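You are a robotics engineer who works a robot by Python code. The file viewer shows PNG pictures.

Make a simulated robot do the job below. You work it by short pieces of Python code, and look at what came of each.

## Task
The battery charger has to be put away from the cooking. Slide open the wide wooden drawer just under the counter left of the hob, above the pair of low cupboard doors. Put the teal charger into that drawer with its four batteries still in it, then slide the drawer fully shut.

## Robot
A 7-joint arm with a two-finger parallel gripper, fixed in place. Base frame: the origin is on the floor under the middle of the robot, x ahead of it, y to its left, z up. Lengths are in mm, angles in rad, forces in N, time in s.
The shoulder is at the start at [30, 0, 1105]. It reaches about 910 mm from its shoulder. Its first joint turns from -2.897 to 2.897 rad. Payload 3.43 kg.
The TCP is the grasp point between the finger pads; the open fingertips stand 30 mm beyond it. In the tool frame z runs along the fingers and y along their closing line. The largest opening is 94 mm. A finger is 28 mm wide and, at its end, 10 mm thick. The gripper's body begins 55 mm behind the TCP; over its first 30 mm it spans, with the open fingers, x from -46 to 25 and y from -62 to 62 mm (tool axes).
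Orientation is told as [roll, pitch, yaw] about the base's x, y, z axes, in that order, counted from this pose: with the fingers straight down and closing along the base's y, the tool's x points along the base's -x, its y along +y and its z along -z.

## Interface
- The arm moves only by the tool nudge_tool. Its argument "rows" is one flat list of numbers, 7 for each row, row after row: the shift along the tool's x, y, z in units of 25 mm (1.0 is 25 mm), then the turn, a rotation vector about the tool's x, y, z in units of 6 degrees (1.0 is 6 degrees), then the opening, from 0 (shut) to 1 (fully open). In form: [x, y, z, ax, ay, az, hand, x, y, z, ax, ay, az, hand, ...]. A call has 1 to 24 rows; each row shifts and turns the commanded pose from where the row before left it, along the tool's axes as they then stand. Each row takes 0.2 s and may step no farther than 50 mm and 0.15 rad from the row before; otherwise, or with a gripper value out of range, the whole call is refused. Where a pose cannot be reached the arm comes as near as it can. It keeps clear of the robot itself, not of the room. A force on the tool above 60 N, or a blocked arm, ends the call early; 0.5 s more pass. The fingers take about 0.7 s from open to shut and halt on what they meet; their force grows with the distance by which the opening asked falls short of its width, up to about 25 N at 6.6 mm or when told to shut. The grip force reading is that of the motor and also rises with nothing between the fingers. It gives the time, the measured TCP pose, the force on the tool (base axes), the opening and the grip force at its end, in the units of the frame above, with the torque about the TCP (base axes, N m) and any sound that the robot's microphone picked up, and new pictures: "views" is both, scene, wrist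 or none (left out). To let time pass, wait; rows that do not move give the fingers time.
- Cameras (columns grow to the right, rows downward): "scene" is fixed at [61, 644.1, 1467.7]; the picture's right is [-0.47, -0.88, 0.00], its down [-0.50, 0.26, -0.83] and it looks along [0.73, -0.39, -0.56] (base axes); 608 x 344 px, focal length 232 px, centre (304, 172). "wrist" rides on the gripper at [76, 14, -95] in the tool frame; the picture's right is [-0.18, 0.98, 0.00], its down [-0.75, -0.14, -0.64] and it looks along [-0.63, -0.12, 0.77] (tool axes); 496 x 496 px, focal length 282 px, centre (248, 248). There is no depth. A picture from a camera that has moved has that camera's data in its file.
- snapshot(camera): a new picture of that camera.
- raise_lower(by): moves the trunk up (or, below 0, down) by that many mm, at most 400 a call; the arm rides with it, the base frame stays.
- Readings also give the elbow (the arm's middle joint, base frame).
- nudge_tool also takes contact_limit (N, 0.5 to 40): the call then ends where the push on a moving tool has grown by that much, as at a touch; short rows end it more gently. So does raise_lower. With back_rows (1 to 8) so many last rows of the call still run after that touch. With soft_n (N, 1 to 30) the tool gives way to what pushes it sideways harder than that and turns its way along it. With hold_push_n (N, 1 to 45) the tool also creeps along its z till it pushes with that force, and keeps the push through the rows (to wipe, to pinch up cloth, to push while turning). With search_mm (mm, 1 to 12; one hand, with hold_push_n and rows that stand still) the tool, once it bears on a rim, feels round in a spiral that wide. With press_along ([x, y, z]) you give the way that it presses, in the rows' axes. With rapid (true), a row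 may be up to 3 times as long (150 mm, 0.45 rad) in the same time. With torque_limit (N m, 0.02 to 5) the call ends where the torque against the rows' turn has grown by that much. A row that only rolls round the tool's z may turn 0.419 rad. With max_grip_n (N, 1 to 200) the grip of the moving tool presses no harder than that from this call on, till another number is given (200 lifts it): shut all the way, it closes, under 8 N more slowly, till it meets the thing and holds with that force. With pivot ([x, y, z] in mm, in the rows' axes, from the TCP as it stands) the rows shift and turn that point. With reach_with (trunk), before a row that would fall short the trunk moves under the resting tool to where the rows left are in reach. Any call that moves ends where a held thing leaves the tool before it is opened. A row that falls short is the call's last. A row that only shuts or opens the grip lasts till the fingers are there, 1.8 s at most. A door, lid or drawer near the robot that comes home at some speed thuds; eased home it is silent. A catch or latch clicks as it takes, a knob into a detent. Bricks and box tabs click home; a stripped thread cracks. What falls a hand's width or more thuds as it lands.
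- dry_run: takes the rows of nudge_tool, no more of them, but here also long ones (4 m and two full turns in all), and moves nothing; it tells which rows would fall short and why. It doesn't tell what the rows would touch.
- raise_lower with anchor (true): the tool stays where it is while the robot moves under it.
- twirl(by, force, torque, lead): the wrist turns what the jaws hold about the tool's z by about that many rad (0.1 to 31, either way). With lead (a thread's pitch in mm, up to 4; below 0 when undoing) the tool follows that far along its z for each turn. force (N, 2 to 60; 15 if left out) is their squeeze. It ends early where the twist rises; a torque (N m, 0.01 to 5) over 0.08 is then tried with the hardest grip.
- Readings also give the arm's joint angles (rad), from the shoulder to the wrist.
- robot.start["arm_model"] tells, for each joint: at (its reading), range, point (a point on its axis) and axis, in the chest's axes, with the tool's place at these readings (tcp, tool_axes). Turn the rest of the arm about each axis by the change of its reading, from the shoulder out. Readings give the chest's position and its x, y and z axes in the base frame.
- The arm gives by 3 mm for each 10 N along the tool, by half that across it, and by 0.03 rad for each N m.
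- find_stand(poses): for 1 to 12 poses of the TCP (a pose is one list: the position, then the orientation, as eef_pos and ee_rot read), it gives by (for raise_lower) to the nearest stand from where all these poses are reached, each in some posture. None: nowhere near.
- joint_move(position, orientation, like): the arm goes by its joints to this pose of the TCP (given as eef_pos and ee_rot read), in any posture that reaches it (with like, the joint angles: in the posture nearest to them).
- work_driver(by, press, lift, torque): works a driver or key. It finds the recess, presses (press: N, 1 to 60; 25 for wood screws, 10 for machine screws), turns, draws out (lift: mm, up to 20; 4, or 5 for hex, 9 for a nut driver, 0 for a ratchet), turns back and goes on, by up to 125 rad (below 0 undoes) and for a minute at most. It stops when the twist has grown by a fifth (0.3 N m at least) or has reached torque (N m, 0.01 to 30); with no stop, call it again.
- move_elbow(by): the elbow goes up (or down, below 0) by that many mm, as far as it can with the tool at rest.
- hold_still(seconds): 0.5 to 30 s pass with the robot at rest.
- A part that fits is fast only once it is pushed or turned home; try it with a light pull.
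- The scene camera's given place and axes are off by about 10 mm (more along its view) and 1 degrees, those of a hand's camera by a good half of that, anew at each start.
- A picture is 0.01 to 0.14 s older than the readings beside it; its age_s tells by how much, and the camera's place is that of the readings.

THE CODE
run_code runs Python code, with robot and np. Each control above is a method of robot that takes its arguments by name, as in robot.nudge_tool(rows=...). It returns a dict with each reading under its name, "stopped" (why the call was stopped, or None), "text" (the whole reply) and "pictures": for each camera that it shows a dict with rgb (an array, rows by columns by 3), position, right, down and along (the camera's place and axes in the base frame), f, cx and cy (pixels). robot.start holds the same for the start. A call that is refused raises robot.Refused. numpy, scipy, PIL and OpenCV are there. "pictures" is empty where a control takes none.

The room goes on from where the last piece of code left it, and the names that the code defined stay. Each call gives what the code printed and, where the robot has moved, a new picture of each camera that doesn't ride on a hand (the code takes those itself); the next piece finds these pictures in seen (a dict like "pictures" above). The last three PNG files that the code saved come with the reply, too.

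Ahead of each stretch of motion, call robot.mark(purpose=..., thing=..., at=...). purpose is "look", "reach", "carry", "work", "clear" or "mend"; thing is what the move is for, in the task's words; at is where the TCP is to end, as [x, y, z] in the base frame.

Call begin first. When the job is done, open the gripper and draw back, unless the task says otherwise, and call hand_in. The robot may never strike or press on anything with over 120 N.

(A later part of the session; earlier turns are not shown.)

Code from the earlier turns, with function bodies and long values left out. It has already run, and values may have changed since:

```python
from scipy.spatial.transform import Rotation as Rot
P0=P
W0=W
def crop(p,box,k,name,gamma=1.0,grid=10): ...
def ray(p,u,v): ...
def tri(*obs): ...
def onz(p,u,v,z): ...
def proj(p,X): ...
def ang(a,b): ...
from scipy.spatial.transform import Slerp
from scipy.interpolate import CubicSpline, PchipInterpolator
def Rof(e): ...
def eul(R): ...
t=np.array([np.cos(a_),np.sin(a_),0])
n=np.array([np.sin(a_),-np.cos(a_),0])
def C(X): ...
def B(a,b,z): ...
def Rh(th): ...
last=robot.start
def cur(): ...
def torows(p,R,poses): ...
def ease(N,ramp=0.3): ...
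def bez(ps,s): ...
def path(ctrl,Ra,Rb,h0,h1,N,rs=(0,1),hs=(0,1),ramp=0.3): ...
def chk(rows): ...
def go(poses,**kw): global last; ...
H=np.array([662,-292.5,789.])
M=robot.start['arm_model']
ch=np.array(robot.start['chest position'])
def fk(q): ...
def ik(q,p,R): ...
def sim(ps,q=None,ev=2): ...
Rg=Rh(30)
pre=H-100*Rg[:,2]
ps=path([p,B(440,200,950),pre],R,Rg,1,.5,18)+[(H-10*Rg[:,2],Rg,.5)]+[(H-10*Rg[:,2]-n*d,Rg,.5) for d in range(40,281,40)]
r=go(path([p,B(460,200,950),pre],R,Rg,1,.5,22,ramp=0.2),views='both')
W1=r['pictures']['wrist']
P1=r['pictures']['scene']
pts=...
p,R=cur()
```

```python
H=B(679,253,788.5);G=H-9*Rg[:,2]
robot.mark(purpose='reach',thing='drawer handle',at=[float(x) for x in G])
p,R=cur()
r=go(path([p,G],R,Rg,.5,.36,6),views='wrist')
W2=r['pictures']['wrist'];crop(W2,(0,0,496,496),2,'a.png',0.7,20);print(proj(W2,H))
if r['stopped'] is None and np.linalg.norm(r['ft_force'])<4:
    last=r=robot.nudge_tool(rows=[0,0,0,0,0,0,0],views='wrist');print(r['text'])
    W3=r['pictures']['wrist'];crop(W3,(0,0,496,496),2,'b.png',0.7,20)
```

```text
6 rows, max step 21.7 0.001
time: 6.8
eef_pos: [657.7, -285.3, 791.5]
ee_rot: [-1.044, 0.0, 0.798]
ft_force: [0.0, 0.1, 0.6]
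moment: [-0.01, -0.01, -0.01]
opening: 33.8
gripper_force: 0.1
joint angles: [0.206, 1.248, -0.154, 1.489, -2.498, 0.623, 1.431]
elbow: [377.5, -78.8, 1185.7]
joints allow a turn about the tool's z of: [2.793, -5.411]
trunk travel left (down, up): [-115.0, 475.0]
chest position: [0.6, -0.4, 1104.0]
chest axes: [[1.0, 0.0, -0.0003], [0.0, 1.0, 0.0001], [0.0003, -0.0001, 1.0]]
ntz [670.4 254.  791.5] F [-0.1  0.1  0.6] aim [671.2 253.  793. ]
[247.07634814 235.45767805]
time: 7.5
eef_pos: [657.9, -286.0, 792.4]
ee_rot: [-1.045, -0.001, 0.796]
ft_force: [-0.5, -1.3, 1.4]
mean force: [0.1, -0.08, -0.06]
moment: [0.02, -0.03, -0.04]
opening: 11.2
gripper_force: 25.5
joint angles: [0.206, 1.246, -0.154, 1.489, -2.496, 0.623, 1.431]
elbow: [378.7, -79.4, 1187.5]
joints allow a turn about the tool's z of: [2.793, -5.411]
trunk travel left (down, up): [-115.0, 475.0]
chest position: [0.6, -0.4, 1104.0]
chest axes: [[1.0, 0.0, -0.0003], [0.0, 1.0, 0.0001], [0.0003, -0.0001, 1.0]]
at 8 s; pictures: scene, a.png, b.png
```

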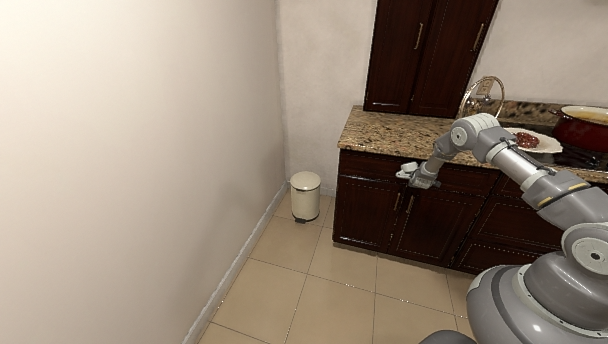

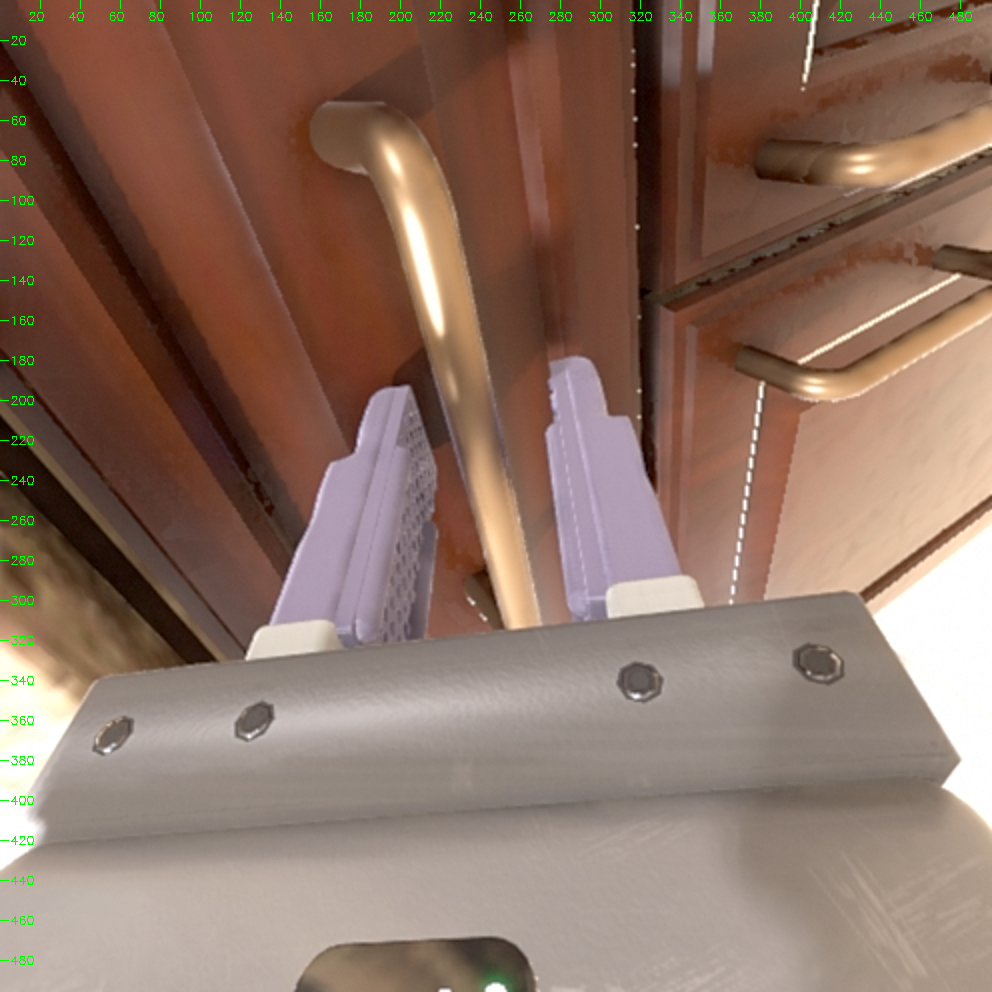

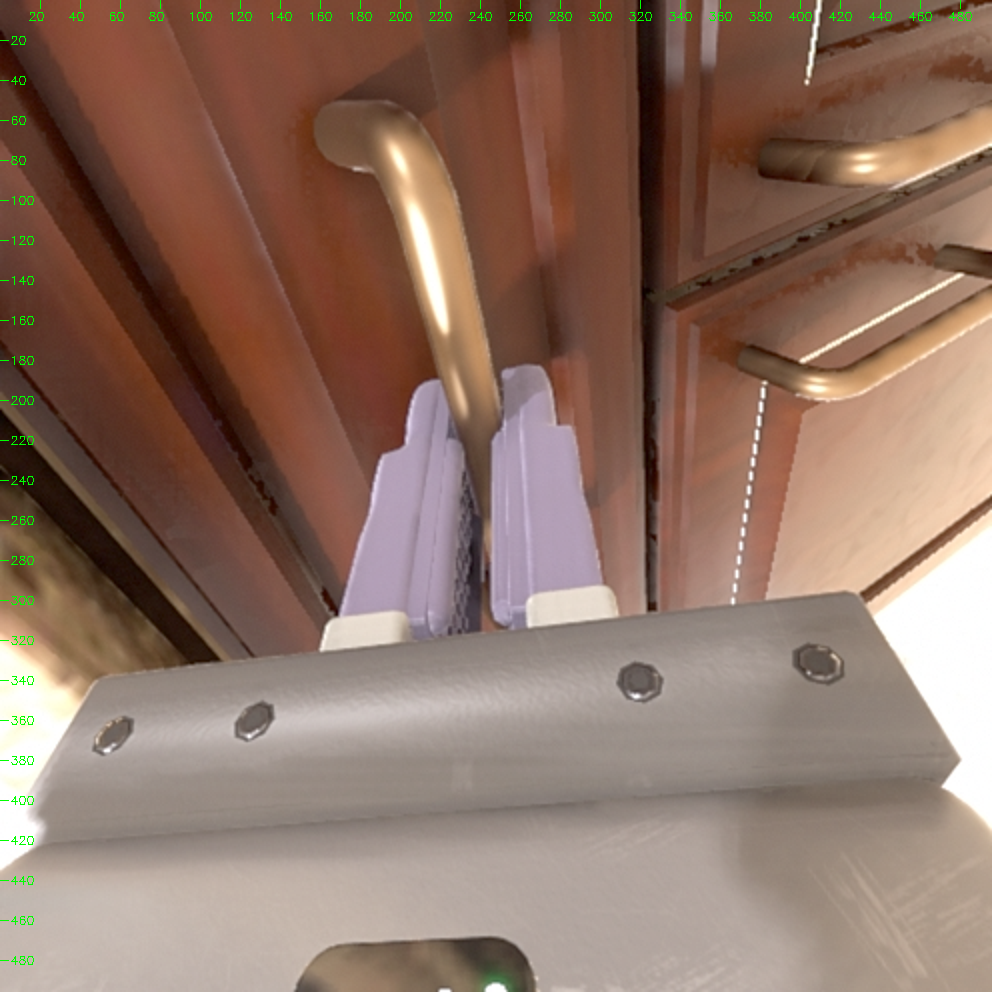

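```python
p,R=cur();Gshut=p.copy();Rshut=R.copy()
E=p-250*n
robot.mark(purpose='work',thing='wide wooden drawer',at=[float(x) for x in E])
r=go(path([p,E],R,R,0,0,20,ramp=0.25),soft_n=8,views='both')
W4=r['pictures']['wrist'];P4=r['pictures']['scene'];crop(W4,(0,0,496,496),2,'a.png',0.7,20)
crop(P4,(300,90,560,290),5,'b.png',0.6,20)
```

```text
20 rows, max step 16.7 0.0
time: 11.9
eef_pos: [480.9, -110.8, 791.7]
ee_rot: [-1.043, 0.0, 0.792]
ft_force: [8.0, 1.5, 5.2]
moment: [-0.04, -0.02, 0.32]
opening: 11.1
gripper_force: 25.0
joint angles: [-0.005, 1.108, 0.033, 2.197, -2.388, 1.178, 1.677]
elbow: [370.2, 4.8, 1235.6]
joints allow a turn about the tool's z of: [2.269, -5.934]
trunk travel left (down, up): [-115.0, 475.0]
chest position: [1.0, -0.1, 1104.0]
chest axes: [[1.0, -0.0001, -0.0006], [0.0001, 1.0, -0.0002], [0.0006, 0.0002, 1.0]]
ntz [422.  255.8 791.7] F [4.7 6.7 5.2] aim [421.  253.6 792.4]
at 12 s; pictures: scene, a.png, b.png
```

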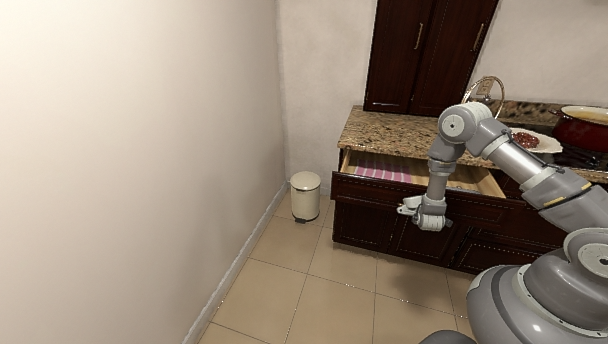

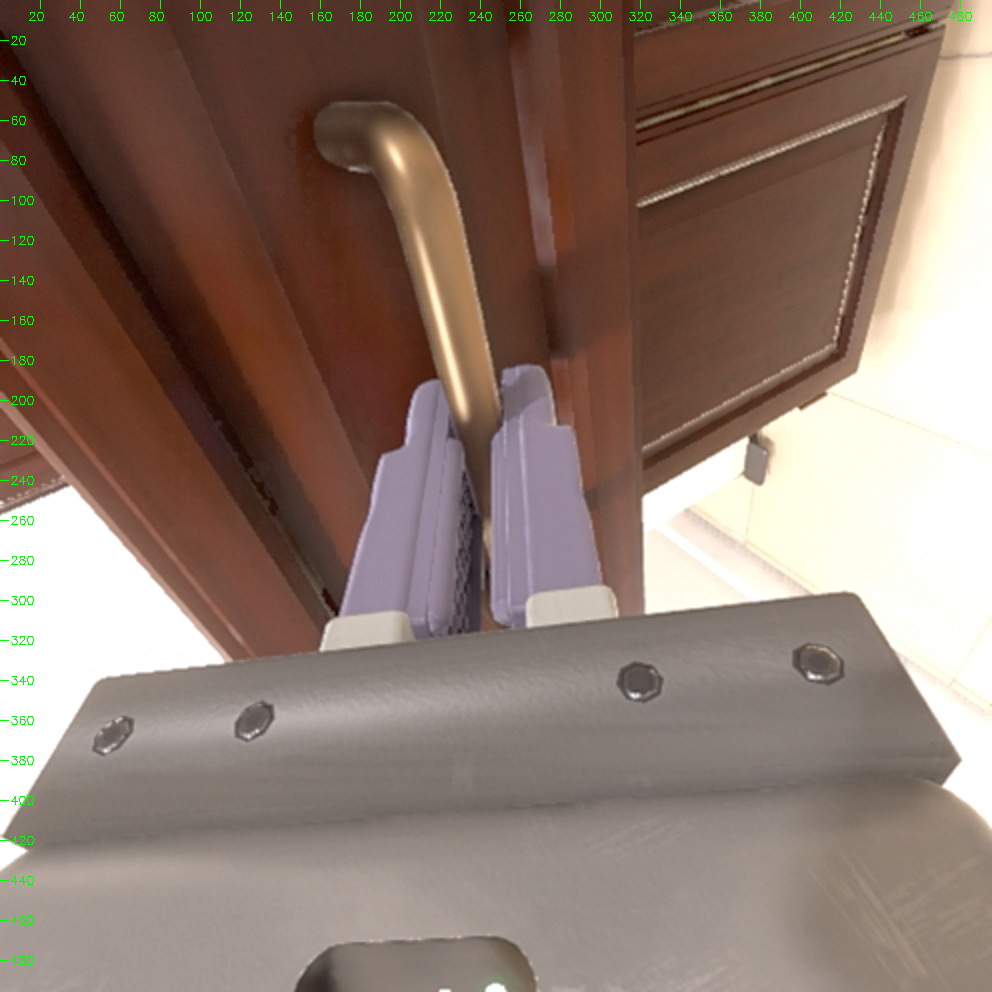

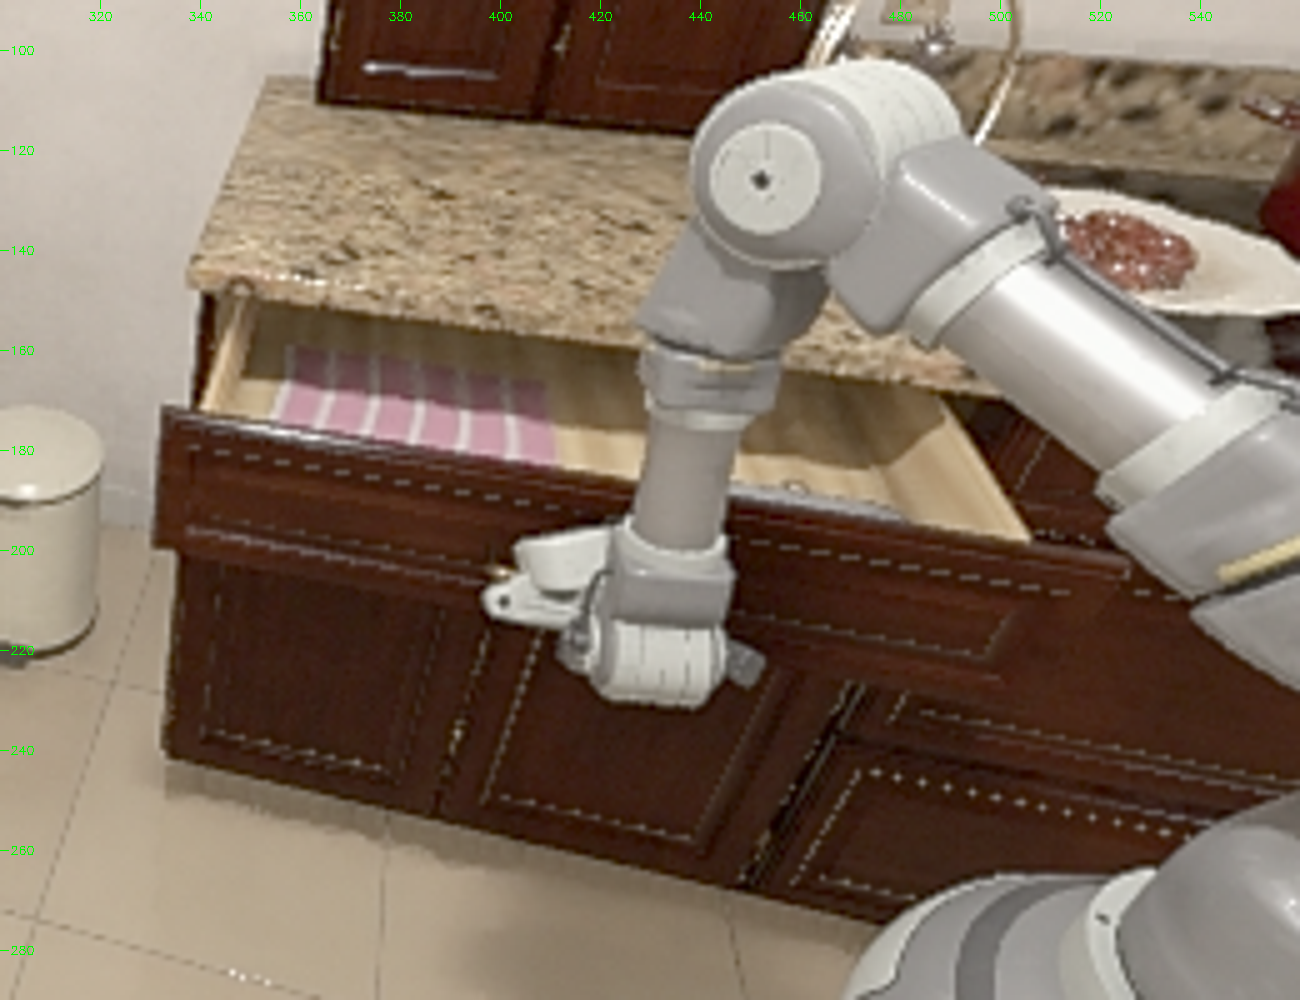

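```python
def onn(p,u,v,nn):
    o,d=ray(p,u,v);return o+d*(nn-o@n)/(d@n)
def ont(p,u,v,tt):
    o,d=ray(p,u,v);return o+d*(tt-o@t)/(d@t)
print('front top',C(onn(P4,332.5,172,468)),C(onn(P4,525,203,468)),'front bottom',C(onn(P4,331,199,468)))
print('side top front',C(onn(P4,505,198,488)),C(onn(P4,341,172,488)))
print('counter edge',C(onn(P4,420,160,690)),C(onn(P4,360,146,690)))
for z in (730,750,770):
    print(z,[C(onz(P4,*uv,z)) for uv in [(409,166),(411,183),(357,159),(475,184),(482,193),(447,187),(459,187),(480,192)]])
print([C(onz(P4,*uv,845)) for uv in [(505,198),(488,169)]])
crop(P4,(400,150,520,215),10,'a.png',0.8,10)
# counter edge lines from two wrist pictures
def plane(p,a,b):
    o,d1=ray(p,*a);_,d2=ray(p,*b);m=np.cross(d1,d2);m/=np.linalg.norm(m);return m,m@o
def line2(pl1,pl2,tt): return C(np.linalg.solve(np.array([pl1[0],pl2[0],t]),[pl1[1],pl2[1],tt]))
print('low',line2(plane(W0,(0,120.5),(352,301)),plane(W1,(10,0),(140,258)),250))
print('top',line2(plane(W0,(183,225),(229,247.5)),plane(W1,(0,133),(122,292)),250))
```

```text
front top [468.  626.7 877.3] [ 468.  -112.   876.6] front bottom [468.  623.1 717.8]
side top front [488.  -55.8 871.4] [488.  590.6 871.2]
counter edge [690.  235.  878.9] [690.  528.5 912.3]
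730 [array([875.3, 236.8, 730. ]), array([700.6, 239.4, 730. ]), array([870. , 538.6, 730. ]), array([786.3, -82.9, 730. ]), array([711.8, -93.9, 730. ]), array([716.3,  63.7, 730. ]), array([733.8,   4.2, 730. ]), array([718. , -86.9, 730. ])]
750 [array([840.6, 244.1, 750. ]), array([670.6, 246.6, 750. ]), array([835.5, 537.7, 750. ]), array([754., -67., 750.]), array([681.6, -77.7, 750. ]), array([685.9,  75.7, 750. ]), array([703. ,  17.8, 750. ]), array([687.5, -70.8, 750. ])]
770 [array([805.9, 251.3, 770. ]), array([640.6, 253.8, 770. ]), array([800.9, 536.8, 770. ]), array([721.7, -51.1, 770. ]), array([651.3, -61.5, 770. ]), array([655.5,  87.6, 770. ]), array([672.1,  31.3, 770. ]), array([657.1, -54.8, 770. ])]
[array([527.6, -80.7, 845. ]), array([755.5, -88.8, 845. ])]
low [690.2 250.  884.6]
top [690.8 250.  912.6]
at 12 s; pictures: a.png
```

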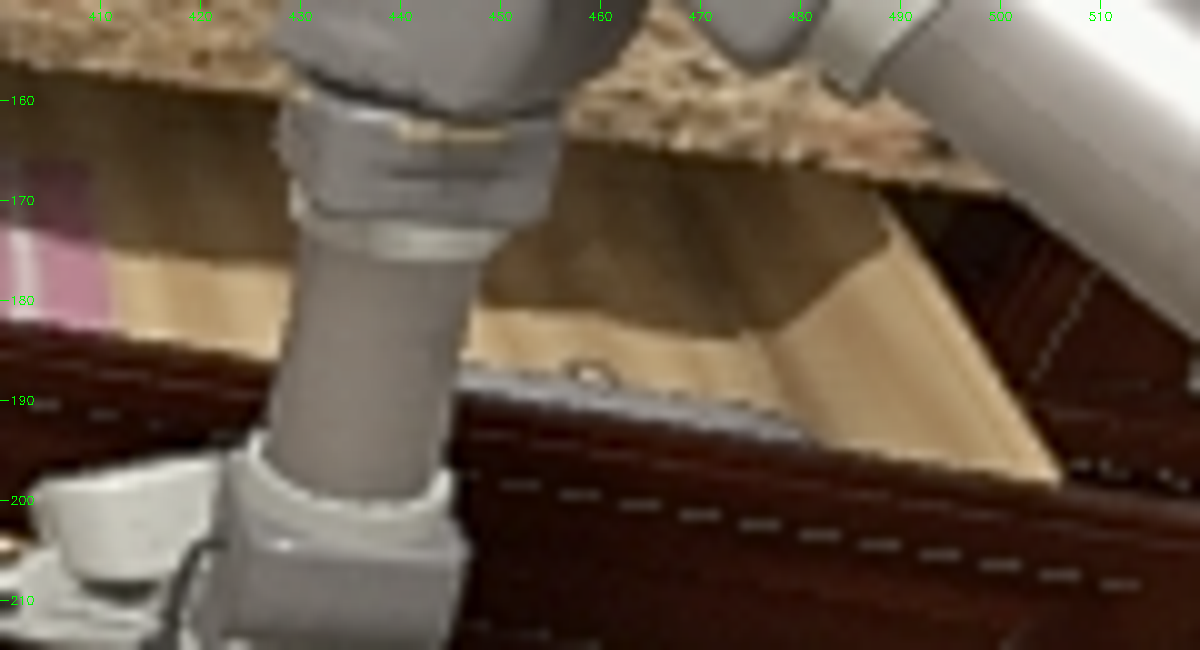

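```python
p,R=cur()
dpull=(p-Gshut);dpull[2]=0;dpull=dpull+0.8*t;dpull/=np.linalg.norm(dpull);print(C(dpull*100))
for ex in (60,90,120):
    E=p+ex*dpull
    ps=path([p,E],R,R,0,0,4)+path([E,E-50*R[:,2]],R,R,0,0,4)
    print(ex,robot.dry_run(rows=torows(p,R,ps))['text']);sim(ps,ev=4)
```

```text
[-100.     1.2    0. ]
60 every row is in reach
3 [362.  256.6 791.7] [-0.09  1.13  0.1   2.3  -2.29  1.29  1.75] elb [ 245.  284. 1227.] wr [185. 258. 895.]
7 [318.8 256.9 816.9] [-0.15  1.07  0.17  2.4  -2.19  1.35  1.77] elb [ 222.  293. 1247.] wr [142. 258. 920.]
90 every row is in reach
3 [332.  256.9 791.7] [-0.13  1.14  0.14  2.34 -2.23  1.35  1.78] elb [ 233.  296. 1222.] wr [155. 258. 895.]
7 [288.8 257.2 816.9] [-0.19  1.09  0.22  2.43 -2.12  1.4   1.81] elb [ 209.  304. 1240.] wr [112. 259. 920.]
120 every row is in reach
3 [302.  257.3 791.7] [-0.17  1.16  0.19  2.37 -2.17  1.4   1.82] elb [ 220.  308. 1216.] wr [125. 259. 895.]
7 [258.8 257.6 816.9] [-0.24  1.11  0.28  2.46 -2.04  1.44  1.85] elb [ 195.  316. 1233.] wr [ 82. 259. 920.]
at 12 s; pictures: scene
```

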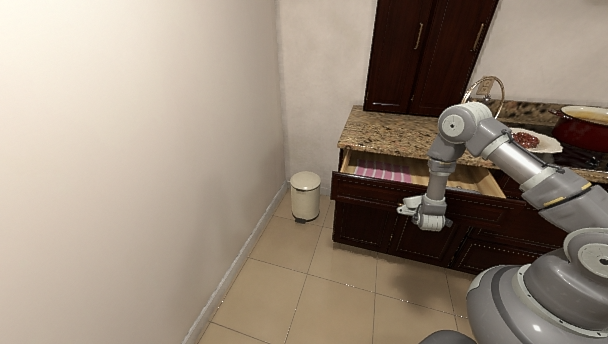

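```python
p,R=cur();E=p+85*dpull
robot.mark(purpose='work',thing='wide wooden drawer',at=[float(x) for x in E])
r=go(path([p,E],R,R,0,0,8,ramp=0.1),contact_limit=14,views='both')
W5=r['pictures']['wrist'];P5=r['pictures']['scene'];crop(W5,(0,0,496,496),2,'a.png',0.7,20)
crop(P5,(300,90,560,290),5,'b.png',0.6,20)
```

```text
8 rows, max step 11.7 0.0
time: 15.8
eef_pos: [422.3, -51.0, 792.8]
ee_rot: [-1.041, 0.001, 0.785]
ft_force: [6.6, 0.5, 0.9]
moment: [-0.17, 0.13, 0.1]
opening: 11.1
gripper_force: 25.2
joint angles: [-0.12, 1.134, 0.136, 2.33, -2.232, 1.33, 1.768]
elbow: [372.0, 50.7, 1223.7]
joints allow a turn about the tool's z of: [1.745, -6.109]
trunk travel left (down, up): [-115.0, 475.0]
chest position: [1.0, -0.2, 1104.0]
chest axes: [[1.0, 0.0, -0.0007], [0.0, 1.0, -0.0001], [0.0007, 0.0001, 1.0]]
ntz [338.3 257.9 792.8] F [4.4 5.  0.9] aim [337.  256.9 791.7]
at 16 s; pictures: scene, a.png, b.png
```

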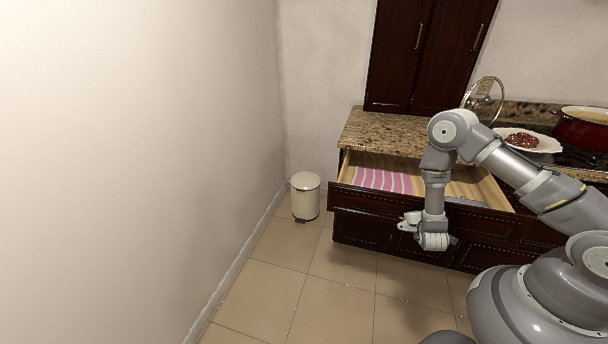

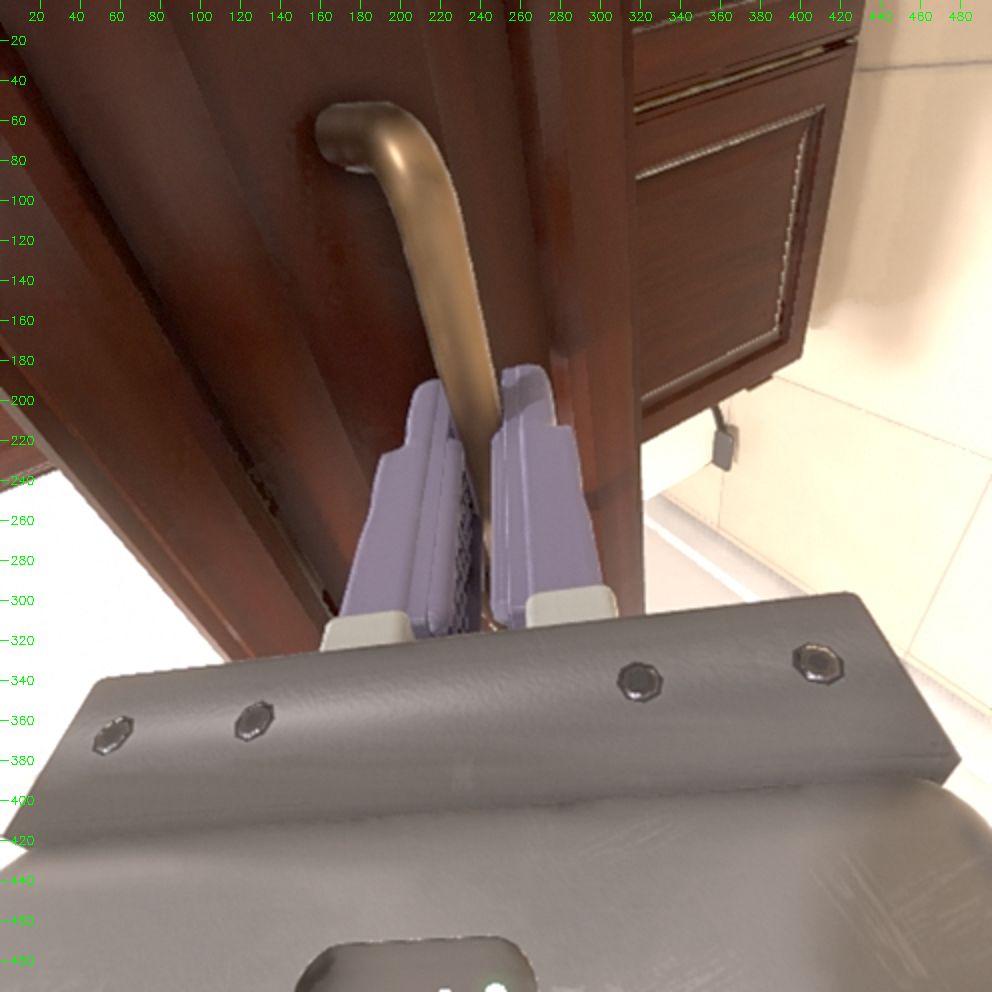

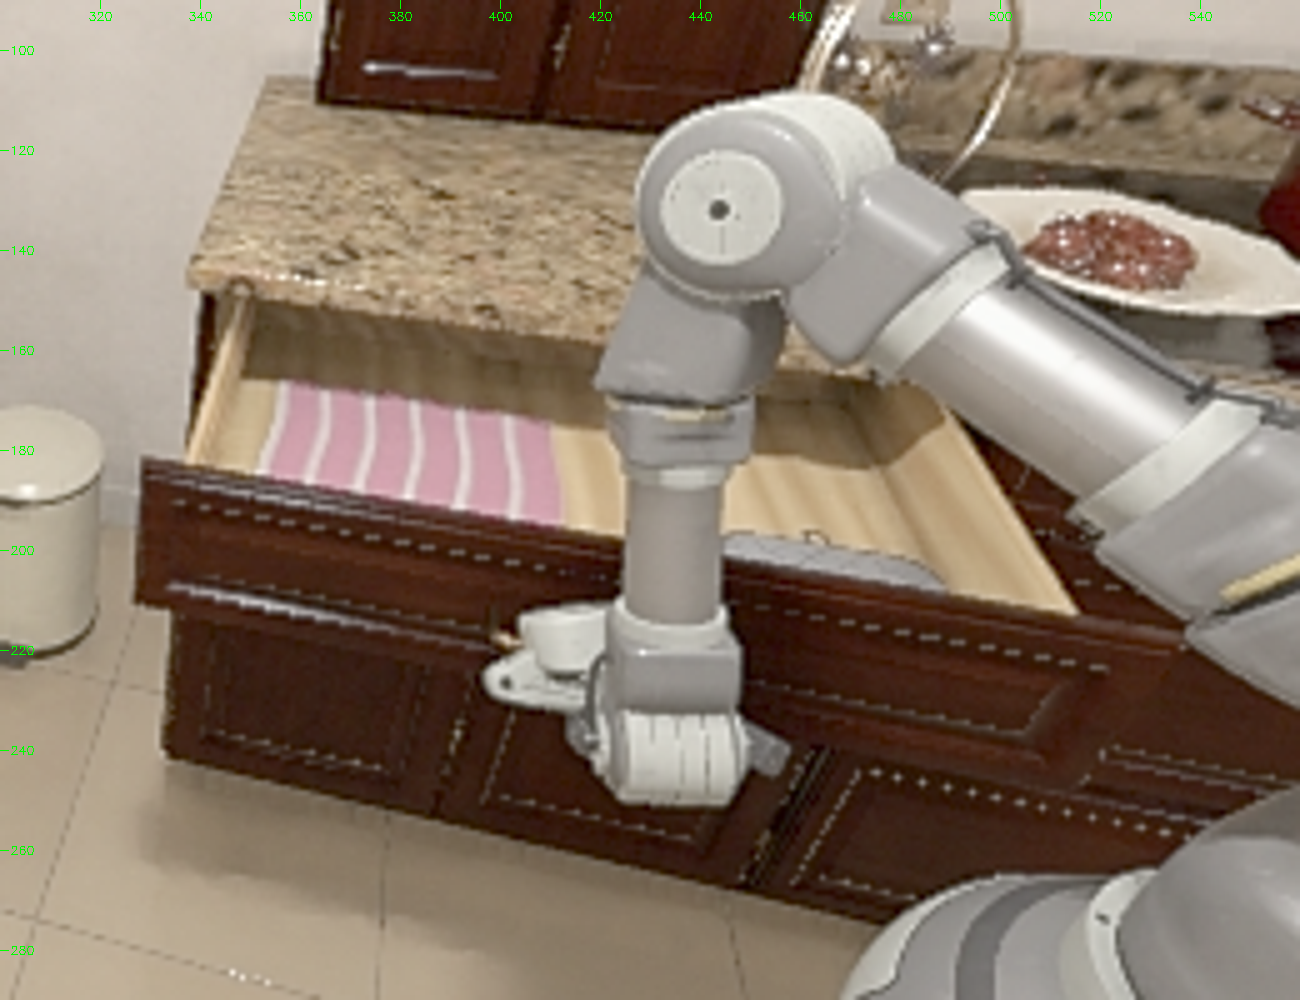

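```python
Gopen,Ropen=cur()
print('ornament',C(onz(P0,473,130,925)),C(onz(P0,473,135,920)),'cab',C(onz(P0,455,118,920)),'plate',C(tri((P0,491,129),(W0,58,265))[0]))
cc=np.array([627,-433,950.]);print(C(cc))
Rc=Rof([0,0,np.radians(67)])
def spline(pts,N,ramp=0.2):
    pts=np.array(pts);d=np.r_[0,np.cumsum(np.linalg.norm(np.diff(pts,axis=0),axis=1))]
    f=CubicSpline(d,pts,bc_type='natural');s=ease(N,ramp)*d[-1];return f(s),s,d
def sm(x): x=np.clip(x,0,1);return x*x*(3-2*x)
p,R=cur()
hov=B(745,128,1075)
pp,s,d=spline([p,p-25*R[:,2],B(296,257,835),B(315,252,925),B(420,228,1030),B(590,175,1085),hov],24,0.2)
sl=Slerp([0,1],Rot.from_matrix([R,Rc]))
ps=[(q,sl(np.clip((x-45)/(d[-1]-45-60),0,1)).as_matrix(),0.38+0.62*sm((x-200)/300)) for q,x in zip(pp,s)]
chk(torows(p,R,ps));print(robot.dry_run(rows=torows(p,R,ps))['text']);sim(ps,ev=1)
for q,S,h in ps[:13]:
    w=h*47+10;print([C(q+S@v)[[0,2]] for v in ([0,-w,30],[0,w-10,30],[0,-62,-55])])
```

```text
ornament [1043.7  -70.5  925. ] [981.5 -56.1 920. ] cab [1235.7  -20.5  920. ] plate [848.1 -85.  998.3]
[751.4 126.7 950. ]
24 rows, max step 36.3 0.068
would fall short: row 7 (row 7: joint 4 at its end (1 is at the shoulder); short by 37.0 mm and 0.07 rad; no clear posture reaches the last pose from here; it does with the tool turned by [-0.209, -0.489, 0.0] rad about the base axes; with reach_with the robot looks for a place from which the rows are in reach)
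0 [335.1 257.9 794.4] [-0.13  1.13  0.14  2.34 -2.22  1.33  1.77] elb [ 233.  294. 1226.] wr [158. 261. 898.]
1 [325.7 258.1 799.4] [-0.14  1.12  0.16  2.36 -2.2   1.34  1.78] elb [ 228.  296. 1230.] wr [149. 261. 903.]
2 [311.6 258.1 810. ] [-0.16  1.09  0.18  2.39 -2.16  1.36  1.78] elb [ 220.  298. 1239.] wr [135. 261. 914.]
3 [297.6 257.2 830.8] [-0.16  1.02  0.22  2.45 -2.13  1.34  1.77] elb [ 211.  291. 1263.] wr [123. 259. 938.]
4 [292.6 255.8 861.5] [-0.13  0.88  0.25  2.53 -2.12  1.25  1.69] elb [ 202.  266. 1308.] wr [125. 255. 979.]
5 [300.5 254.1 895.4] [-0.07  0.71  0.26  2.57 -2.11  1.1   1.56] elb [ 191.  225. 1357.] wr [ 141.  252. 1024.]
6 [316.7 251.7 927.8] [-0.    0.54  0.25  2.57 -2.1   0.92  1.39] elb [ 172.  181. 1397.] wr [ 165.  247. 1066.]
7 [336.5 248.2 956.8] [ 0.06  0.41  0.22  2.54 -2.05  0.72  1.19] elb [ 151.  142. 1425.] wr [ 194.  242. 1104.]
8 [359.  243.5 982.3] [ 0.11  0.31  0.16  2.48 -1.93  0.54  0.94] elb [ 133.  115. 1440.] wr [ 227.  236. 1139.]
9 [ 383.8  237.6 1004.6] [ 0.15  0.25  0.1   2.4  -1.68  0.39  0.57] elb [ 123.   98. 1448.] wr [ 262.  230. 1169.]
10 [ 410.6  230.6 1024. ] [ 0.25  0.23  0.11  2.3  -1.26  0.33  0.04] elb [ 124.   85. 1450.] wr [ 300.  222. 1196.]
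11 [ 439.   222.5 1040.8] [ 0.44  0.25  0.24  2.19 -0.86  0.37 -0.46] elb [ 137.   69. 1449.] wr [ 340.  214. 1220.]
12 [ 468.7  213.6 1055.1] [ 0.62  0.29  0.37  2.06 -0.62  0.47 -0.8 ] elb [ 156.   56. 1443.] wr [ 381.  204. 1240.]
13 [ 499.6  203.9 1066.8] [ 0.72  0.35  0.44  1.92 -0.49  0.59 -1.01] elb [ 179.   44. 1434.] wr [ 424.  195. 1257.]
14 [ 531.2  193.8 1075.7] [ 0.79  0.43  0.48  1.76 -0.42  0.72 -1.16] elb [ 205.   35. 1421.] wr [ 468.  186. 1271.]
15 [ 563.3  183.5 1082. ] [ 0.82  0.53  0.5   1.59 -0.39  0.87 -1.27] elb [ 234.   29. 1402.] wr [ 513.  177. 1281.]
16 [ 595.6  173.2 1085.4] [ 0.82  0.64  0.5   1.39 -0.38  1.02 -1.36] elb [ 265.   27. 1378.] wr [ 558.  168. 1287.]
17 [ 628.1  163.2 1086.1] [ 0.81  0.76  0.5   1.16 -0.38  1.18 -1.45] elb [ 297.   29. 1346.] wr [ 604.  159. 1290.]
18 [ 660.5  153.3 1084.6] [ 0.76  0.91  0.49  0.87 -0.39  1.38 -1.55] elb [ 330.   41. 1301.] wr [ 649.  151. 1289.]
19 [ 690.9  144.1 1081.8] [ 0.64  1.22  0.45  0.21 -0.43  1.73 -1.71] elb [ 370.   85. 1199.] wr [ 691.  144. 1287.]
20 [ 714.6  137.1 1079. ] [ 0.66  1.21  0.44  0.25 -0.41  1.68 -1.72] elb [ 370.   77. 1202.] wr [ 694.  134. 1280.]
21 [ 731.5  132.  1076.8] [ 0.67  1.22  0.42  0.25 -0.4   1.66 -1.73] elb [ 372.   74. 1199.] wr [ 696.  128. 1275.]
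22 [ 741.6  129.  1075.5] [ 0.67  1.22  0.41  0.25 -0.38  1.65 -1.74] elb [ 372.   72. 1198.] wr [ 698.  124. 1272.]
23 [ 745.  128. 1075.] [ 0.67  1.22  0.39  0.25 -0.37  1.64 -1.74] elb [ 372.   71. 1197.] wr [ 698.  123. 1271.]
[array([375.1, 803.3]), array([352. , 763.8]), array([319. , 875.7])]
[array([365.7, 808.2]), array([342.6, 768.8]), array([309.6, 880.7])]
[array([351.6, 818.9]), array([328.5, 779.5]), array([295.5, 891.3])]
[array([337.8, 838.8]), array([313.8, 799.8]), array([283.3, 912.4])]
[array([333.2, 867.1]), array([306.9, 829.7]), array([283.1, 943.8])]
[array([341.3, 898.4]), array([312.8, 862.7]), array([296.3, 978.1])]
[array([357.5, 928.2]), array([326.8, 894.4]), array([ 317.7, 1010.7])]
[array([377.2, 954.5]), array([344.5, 922.9]), array([ 342.7, 1039.4])]
[array([399.8, 977.7]), array([364.4, 947.6]), array([ 370.4, 1064.3])]
[array([426. , 998.8]), array([385.2, 968.2]), array([ 400.3, 1085.6])]
[array([ 455.2, 1017.4]), array([406.6, 985.7]), array([ 432.1, 1103.7])]
[array([ 486.9, 1033.5]), array([ 428.7, 1000.6]), array([ 465.4, 1118.9])]
[array([ 520.2, 1046.7]), array([ 451.7, 1013.6]), array([ 499.8, 1131.2])]
at 16 s; pictures: scene
```

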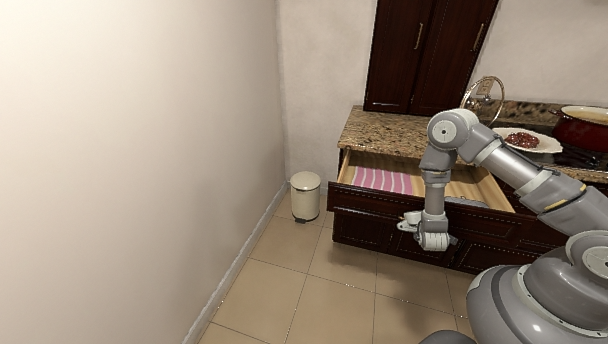

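```python
def Rgr(psi,lean,lat):
    # lean about the closing line (wrist towards -tool x); lat: finger tips away from the robot
    R=Rof([0,0,np.radians(psi)])
    return R@Rot.from_euler('x',lat,degrees=True).as_matrix()@Rot.from_euler('y',lean,degrees=True).as_matrix()
sh=np.array([30.5,0,1104])
for a in [(67,30,8),(72,30,6),(72,30,4),(72,25,6),(67,20,12),(75,35,0),(72,35,4)]:
    S=Rgr(*a);w=cc-205*S[:,2];print(a,C(S[:,2]*100),np.linalg.norm(w-sh).round(),robot.find_stand(poses=[list(cc)+list(eul(S))])['text'])
Rc=Rgr(70,30,7)
hov=cc-110*Rc[:,2]-15*n;print(C(hov))
p,R=cur()
pp,s,d=spline([p,p-22*R[:,2],B(302,260,835),B(325,262,925),B(425,245,1015),B(580,205,1058),hov],24,0.2)
sl=Slerp([0,1],Rot.from_matrix([R,Rc]))
fr=PchipInterpolator([0,20,160,330,d[-1]],[0,0.0,0.42,0.8,1])
ps=[(q,sl(np.clip(fr(x),0,1)).as_matrix(),0.38+0.62*sm((x-200)/300)) for q,x in zip(pp,s)]
chk(torows(p,R,ps));print(robot.dry_run(rows=torows(p,R,ps))['text']);sim(ps,ev=1)
for q,S,h in ps[:13]:
    w=h*47+10;print([C(q+S@v)[[0,2]] for v in ([0,-w,30],[0,w-10,30],[0,-62,-55])])
```

```text
(67, 30, 8) [ 29.3 -42.3 -85.8] 697.0 by: None
(72, 30, 6) [ 30.2 -40.9 -86.1] 694.0 by: None
(72, 30, 4) [ 27.5 -42.2 -86.4] 700.0 by: None
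(72, 25, 6) [ 27.2 -33.7 -90.1] 697.0 by: None
(67, 20, 12) [ 30.6 -24.8 -91.9] 686.0 by: None
(75, 35, 0) [ 28.  -50.1 -81.9] 704.0 by: None
(72, 35, 4) [ 30.5 -48.9 -81.7] 698.0 by: None
[ 703.2  172.1 1044.6]
24 rows, max step 31.5 0.118
every row is in reach
0 [335.4 257.9 794.2] [-0.12  1.13  0.14  2.34 -2.22  1.33  1.77] elb [ 234.  294. 1226.] wr [158. 261. 898.]
1 [327.  257.9 798.6] [-0.14  1.12  0.15  2.35 -2.2   1.34  1.78] elb [ 229.  296. 1229.] wr [150. 261. 902.]
2 [314.9 258.4 808.3] [-0.15  1.1   0.18  2.39 -2.17  1.35  1.78] elb [ 222.  297. 1238.] wr [138. 261. 912.]
3 [304.1 259.6 827.8] [-0.16  1.02  0.21  2.43 -2.12  1.32  1.73] elb [ 213.  290. 1263.] wr [130. 264. 936.]
4 [300.  261.1 856. ] [-0.14  0.89  0.24  2.47 -2.06  1.2   1.58] elb [ 202.  267. 1307.] wr [134. 270. 976.]
5 [305.8 262.2 886.1] [-0.09  0.73  0.25  2.48 -1.96  1.04  1.35] elb [ 190.  232. 1352.] wr [ 151.  279. 1020.]
6 [318.8 262.3 914.7] [-0.04  0.59  0.25  2.44 -1.81  0.88  1.05] elb [ 175.  197. 1386.] wr [ 176.  287. 1060.]
7 [336.1 261.1 940.8] [ 0.01  0.5   0.24  2.39 -1.64  0.78  0.75] elb [ 164.  170. 1407.] wr [ 204.  293. 1094.]
8 [356.1 258.5 963.8] [ 0.07  0.44  0.24  2.32 -1.46  0.74  0.44] elb [ 159.  149. 1418.] wr [ 233.  297. 1124.]
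9 [378.4 254.7 984. ] [ 0.14  0.41  0.25  2.24 -1.28  0.73  0.14] elb [ 160.  134. 1424.] wr [ 265.  300. 1149.]
10 [ 402.7  249.9 1001.6] [ 0.21  0.4   0.27  2.15 -1.13  0.77 -0.12] elb [ 166.  123. 1425.] wr [ 299.  302. 1170.]
11 [ 428.4  244.2 1016.9] [ 0.28  0.42  0.29  2.05 -1.03  0.81 -0.33] elb [ 176.  116. 1423.] wr [ 332.  302. 1188.]
12 [ 455.3  237.8 1029.8] [ 0.33  0.44  0.3   1.95 -0.95  0.87 -0.5 ] elb [ 188.  111. 1418.] wr [ 366.  301. 1203.]
13 [ 483.1  230.8 1040.5] [ 0.38  0.47  0.31  1.86 -0.91  0.91 -0.63] elb [ 201.  107. 1412.] wr [ 398.  298. 1215.]
14 [ 511.5  223.4 1048.7] [ 0.42  0.52  0.31  1.75 -0.87  0.96 -0.75] elb [ 216.  105. 1403.] wr [ 432.  294. 1224.]
15 [ 540.4  215.7 1054.5] [ 0.45  0.57  0.31  1.64 -0.85  1.01 -0.85] elb [ 233.  103. 1392.] wr [ 465.  289. 1230.]
16 [ 569.6  207.8 1057.6] [ 0.48  0.63  0.31  1.52 -0.84  1.06 -0.95] elb [ 252.  103. 1377.] wr [ 498.  285. 1234.]
17 [ 598.7  200.  1057.9] [ 0.49  0.7   0.31  1.39 -0.83  1.11 -1.04] elb [ 271.  104. 1360.] wr [ 531.  280. 1234.]
18 [ 627.8  192.2 1056. ] [ 0.51  0.78  0.31  1.26 -0.82  1.16 -1.12] elb [ 290.  105. 1339.] wr [ 562.  274. 1232.]
19 [ 655.   184.9 1052.6] [ 0.52  0.86  0.3   1.12 -0.82  1.2  -1.2 ] elb [ 308.  107. 1316.] wr [ 592.  268. 1229.]
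20 [ 676.1  179.3 1049.3] [ 0.52  0.92  0.3   1.   -0.82  1.24 -1.26] elb [ 322.  109. 1296.] wr [ 614.  264. 1226.]
21 [ 691.2  175.3 1046.7] [ 0.52  0.98  0.3   0.9  -0.82  1.27 -1.3 ] elb [ 331.  111. 1279.] wr [ 629.  260. 1223.]
22 [ 700.2  172.9 1045.1] [ 0.52  1.01  0.3   0.83 -0.82  1.28 -1.33] elb [ 337.  112. 1268.] wr [ 638.  257. 1221.]
23 [ 703.2  172.1 1044.6] [ 0.52  1.02  0.3   0.81 -0.82  1.29 -1.34] elb [ 338.  113. 1264.] wr [ 641.  257. 1221.]
[array([375.4, 803.1]), array([352.3, 763.6]), array([319.3, 875.5])]
[array([366.9, 807.5]), array([343.8, 768. ]), array([310.8, 879.9])]
[array([354.9, 817.1]), array([331.7, 777.7]), array([299. , 889.7])]
[array([344.3, 835.5]), array([320. , 796.8]), array([290.3, 909.5])]
[array([340.7, 861. ]), array([313.9, 824.1]), array([291.7, 938.2])]
[array([346.7, 887.3]), array([316.7, 853.2]), array([304.9, 968. ])]
[array([359.6, 912.1]), array([326.8, 881.5]), array([325.1, 995.3])]
[array([376.6, 935.2]), array([341.8, 907.5]), array([ 347.8, 1019.6])]
[array([396.2, 955.7]), array([359.9, 930.7]), array([ 372.4, 1040.6])]
[array([418.6, 973.8]), array([379.6, 950.9]), array([ 399.2, 1058.3])]
[array([444.1, 990. ]), array([400.2, 968.1]), array([ 427.3, 1073.1])]
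[array([ 472. , 1004.3]), array([421.6, 982.9]), array([ 456.3, 1085.7])]
[array([ 501.8, 1016.7]), array([443.7, 995.4]), array([ 485.7, 1096.3])]
at 16 s; pictures: scene
```

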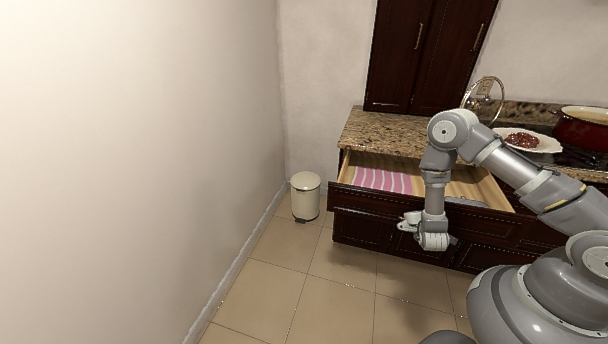

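```python
ps_plan=ps
for a in [(67,30,8),(67,30,12),(70,30,7),(72,30,6),(72,30,10),(72,25,10),(67,20,12),(67,20,16),(75,35,3),(75,30,8),(80,35,4)]:
    S=Rgr(*a);g=np.array([627,-433,948.])-15*S[:,2];w=g-205*S[:,2]
    ps=ps_plan[1::2]+[(g-60*S[:,2],S,1),(g,S,1)]
    print(a,np.linalg.norm(w-sh).round(),ik([0.52,1.02,0.3,0.81,-0.82,1.29,-1.34],g,S).round(2),robot.dry_run(rows=torows(p,R,ps))['text'],robot.find_stand(poses=[list(g)+list(eul(S))])['text'])
```

```text
(67, 30, 8) 695.0 [ 0.55  1.27  0.28  0.54 -0.83  1.25 -1.39] every row is in reach by: None
(67, 30, 12) 682.0 [ 0.57  1.19  0.27  0.72 -0.85  1.13 -1.27] every row is in reach by: None
(70, 30, 7) 692.0 [ 0.56  1.26  0.29  0.58 -0.83  1.23 -1.43] every row is in reach by: None
(72, 30, 6) 692.0 [ 0.57  1.25  0.29  0.59 -0.84  1.23 -1.46] every row is in reach by: None
(72, 30, 10) 679.0 [ 0.59  1.18  0.28  0.75 -0.86  1.1  -1.36] every row is in reach by: None
(72, 25, 10) 681.0 [ 0.63  1.18  0.34  0.73 -0.8   1.11 -1.43] every row is in reach by: None
(67, 20, 12) 683.0 [ 0.65  1.18  0.37  0.71 -0.74  1.11 -1.4 ] every row is in reach by: None
(67, 20, 16) 669.0 [ 0.68  1.12  0.35  0.85 -0.77  0.98 -1.31] every row is in reach by: None
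(75, 35, 3) 693.0 [ 0.53  1.27  0.26  0.57 -0.89  1.25 -1.49] every row is in reach by: None
(75, 30, 8) 680.0 [ 0.59  1.18  0.3   0.74 -0.86  1.11 -1.43] every row is in reach by: None
(80, 35, 4) 680.0 [ 0.56  1.19  0.26  0.74 -0.92  1.12 -1.48] every row is in reach by: None
at 16 s; pictures: scene
```

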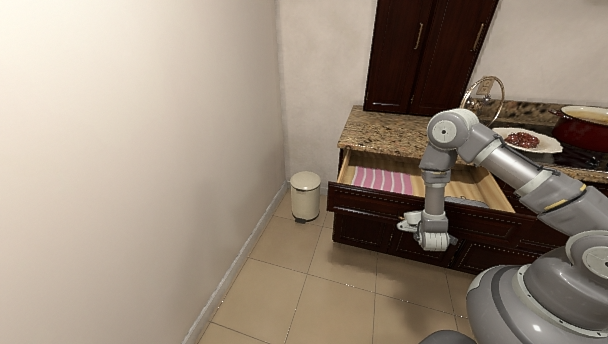

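```python
p,R=cur()
bk=p-42*R[:,2]
robot.mark(purpose='clear',thing='drawer handle',at=[float(x) for x in bk])
r=go([(p,R,.38)]+path([p,bk],R,R,.38,.38,3))
assert r['stopped'] is None and r['opening']>30
p,R=cur()
pp,s,d=spline([p,B(300,260,860),B(325,262,930),B(425,245,1015),B(580,205,1058),hov],22,0.2)
sl=Slerp([0,1],Rot.from_matrix([R,Rc]))
fr=PchipInterpolator([0,125,290,d[-1]],[0,0.42,0.8,1])
ps=[(q,sl(np.clip(fr(x),0,1)).as_matrix(),0.38+0.62*sm((x-160)/300)) for q,x in zip(pp,s)]
dr=robot.dry_run(rows=torows(p,R,ps))['text'];print(dr)
if dr.startswith('every'):
    robot.mark(purpose='reach',thing='teal charger',at=[float(x) for x in hov])
    r=go(ps,views='both')
    W6=r['pictures']['wrist'];P6=r['pictures']['scene'];crop(W6,(0,0,496,496),2,'a.png',0.9,20)
    crop(P6,(300,60,560,260),5,'b.png',0.7,20)
```

```text
4 rows, max step 19.9 0.0
time: 18.4
eef_pos: [392.0, -25.7, 813.4]
ee_rot: [-1.037, -0.003, 0.785]
ft_force: [-1.0, -0.2, 0.2]
moment: [-0.02, -0.02, 0.03]
opening: 35.8
gripper_force: 0.0
joint angles: [-0.169, 1.089, 0.199, 2.423, -2.147, 1.377, 1.806]
elbow: [362.2, 65.5, 1241.0]
joints allow a turn about the tool's z of: [1.571, -6.109]
trunk travel left (down, up): [-114.0, 476.0]
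chest position: [0.6, -0.3, 1104.0]
chest axes: [[1.0, 0.0, -0.0002], [0.0, 1.0, 0.0], [0.0002, 0.0, 1.0]]
ntz [298.9 254.9 813.4] F [-0.6 -0.8  0.2] aim [302.1 258.4 814. ]
every row is in reach
22 rows, max step 31.8 0.103
time: 23.3
eef_pos: [624.2, -368.5, 1043.7]
ee_rot: [-0.135, 0.519, 1.149]
ft_force: [0.4, -1.4, -0.1]
moment: [0.0, 0.0, -0.06]
opening: 91.9
gripper_force: 0.0
joint angles: [0.515, 1.031, 0.288, 0.789, -0.805, 1.302, -1.354]
elbow: [322.4, -155.2, 1260.3]
joints allow a turn about the tool's z of: [4.712, -1.745]
trunk travel left (down, up): [-114.0, 476.0]
chest position: [0.4, -0.7, 1104.5]
chest axes: [[1.0, 0.0, -0.0004], [0.0, 1.0, 0.0002], [0.0004, -0.0002, 1.0]]
ntz [ 704.4  171.  1043.7] F [ 1.3 -0.7 -0.1] aim [ 703.2  172.1 1044.6]
at 23 s; pictures: scene, a.png, b.png
```

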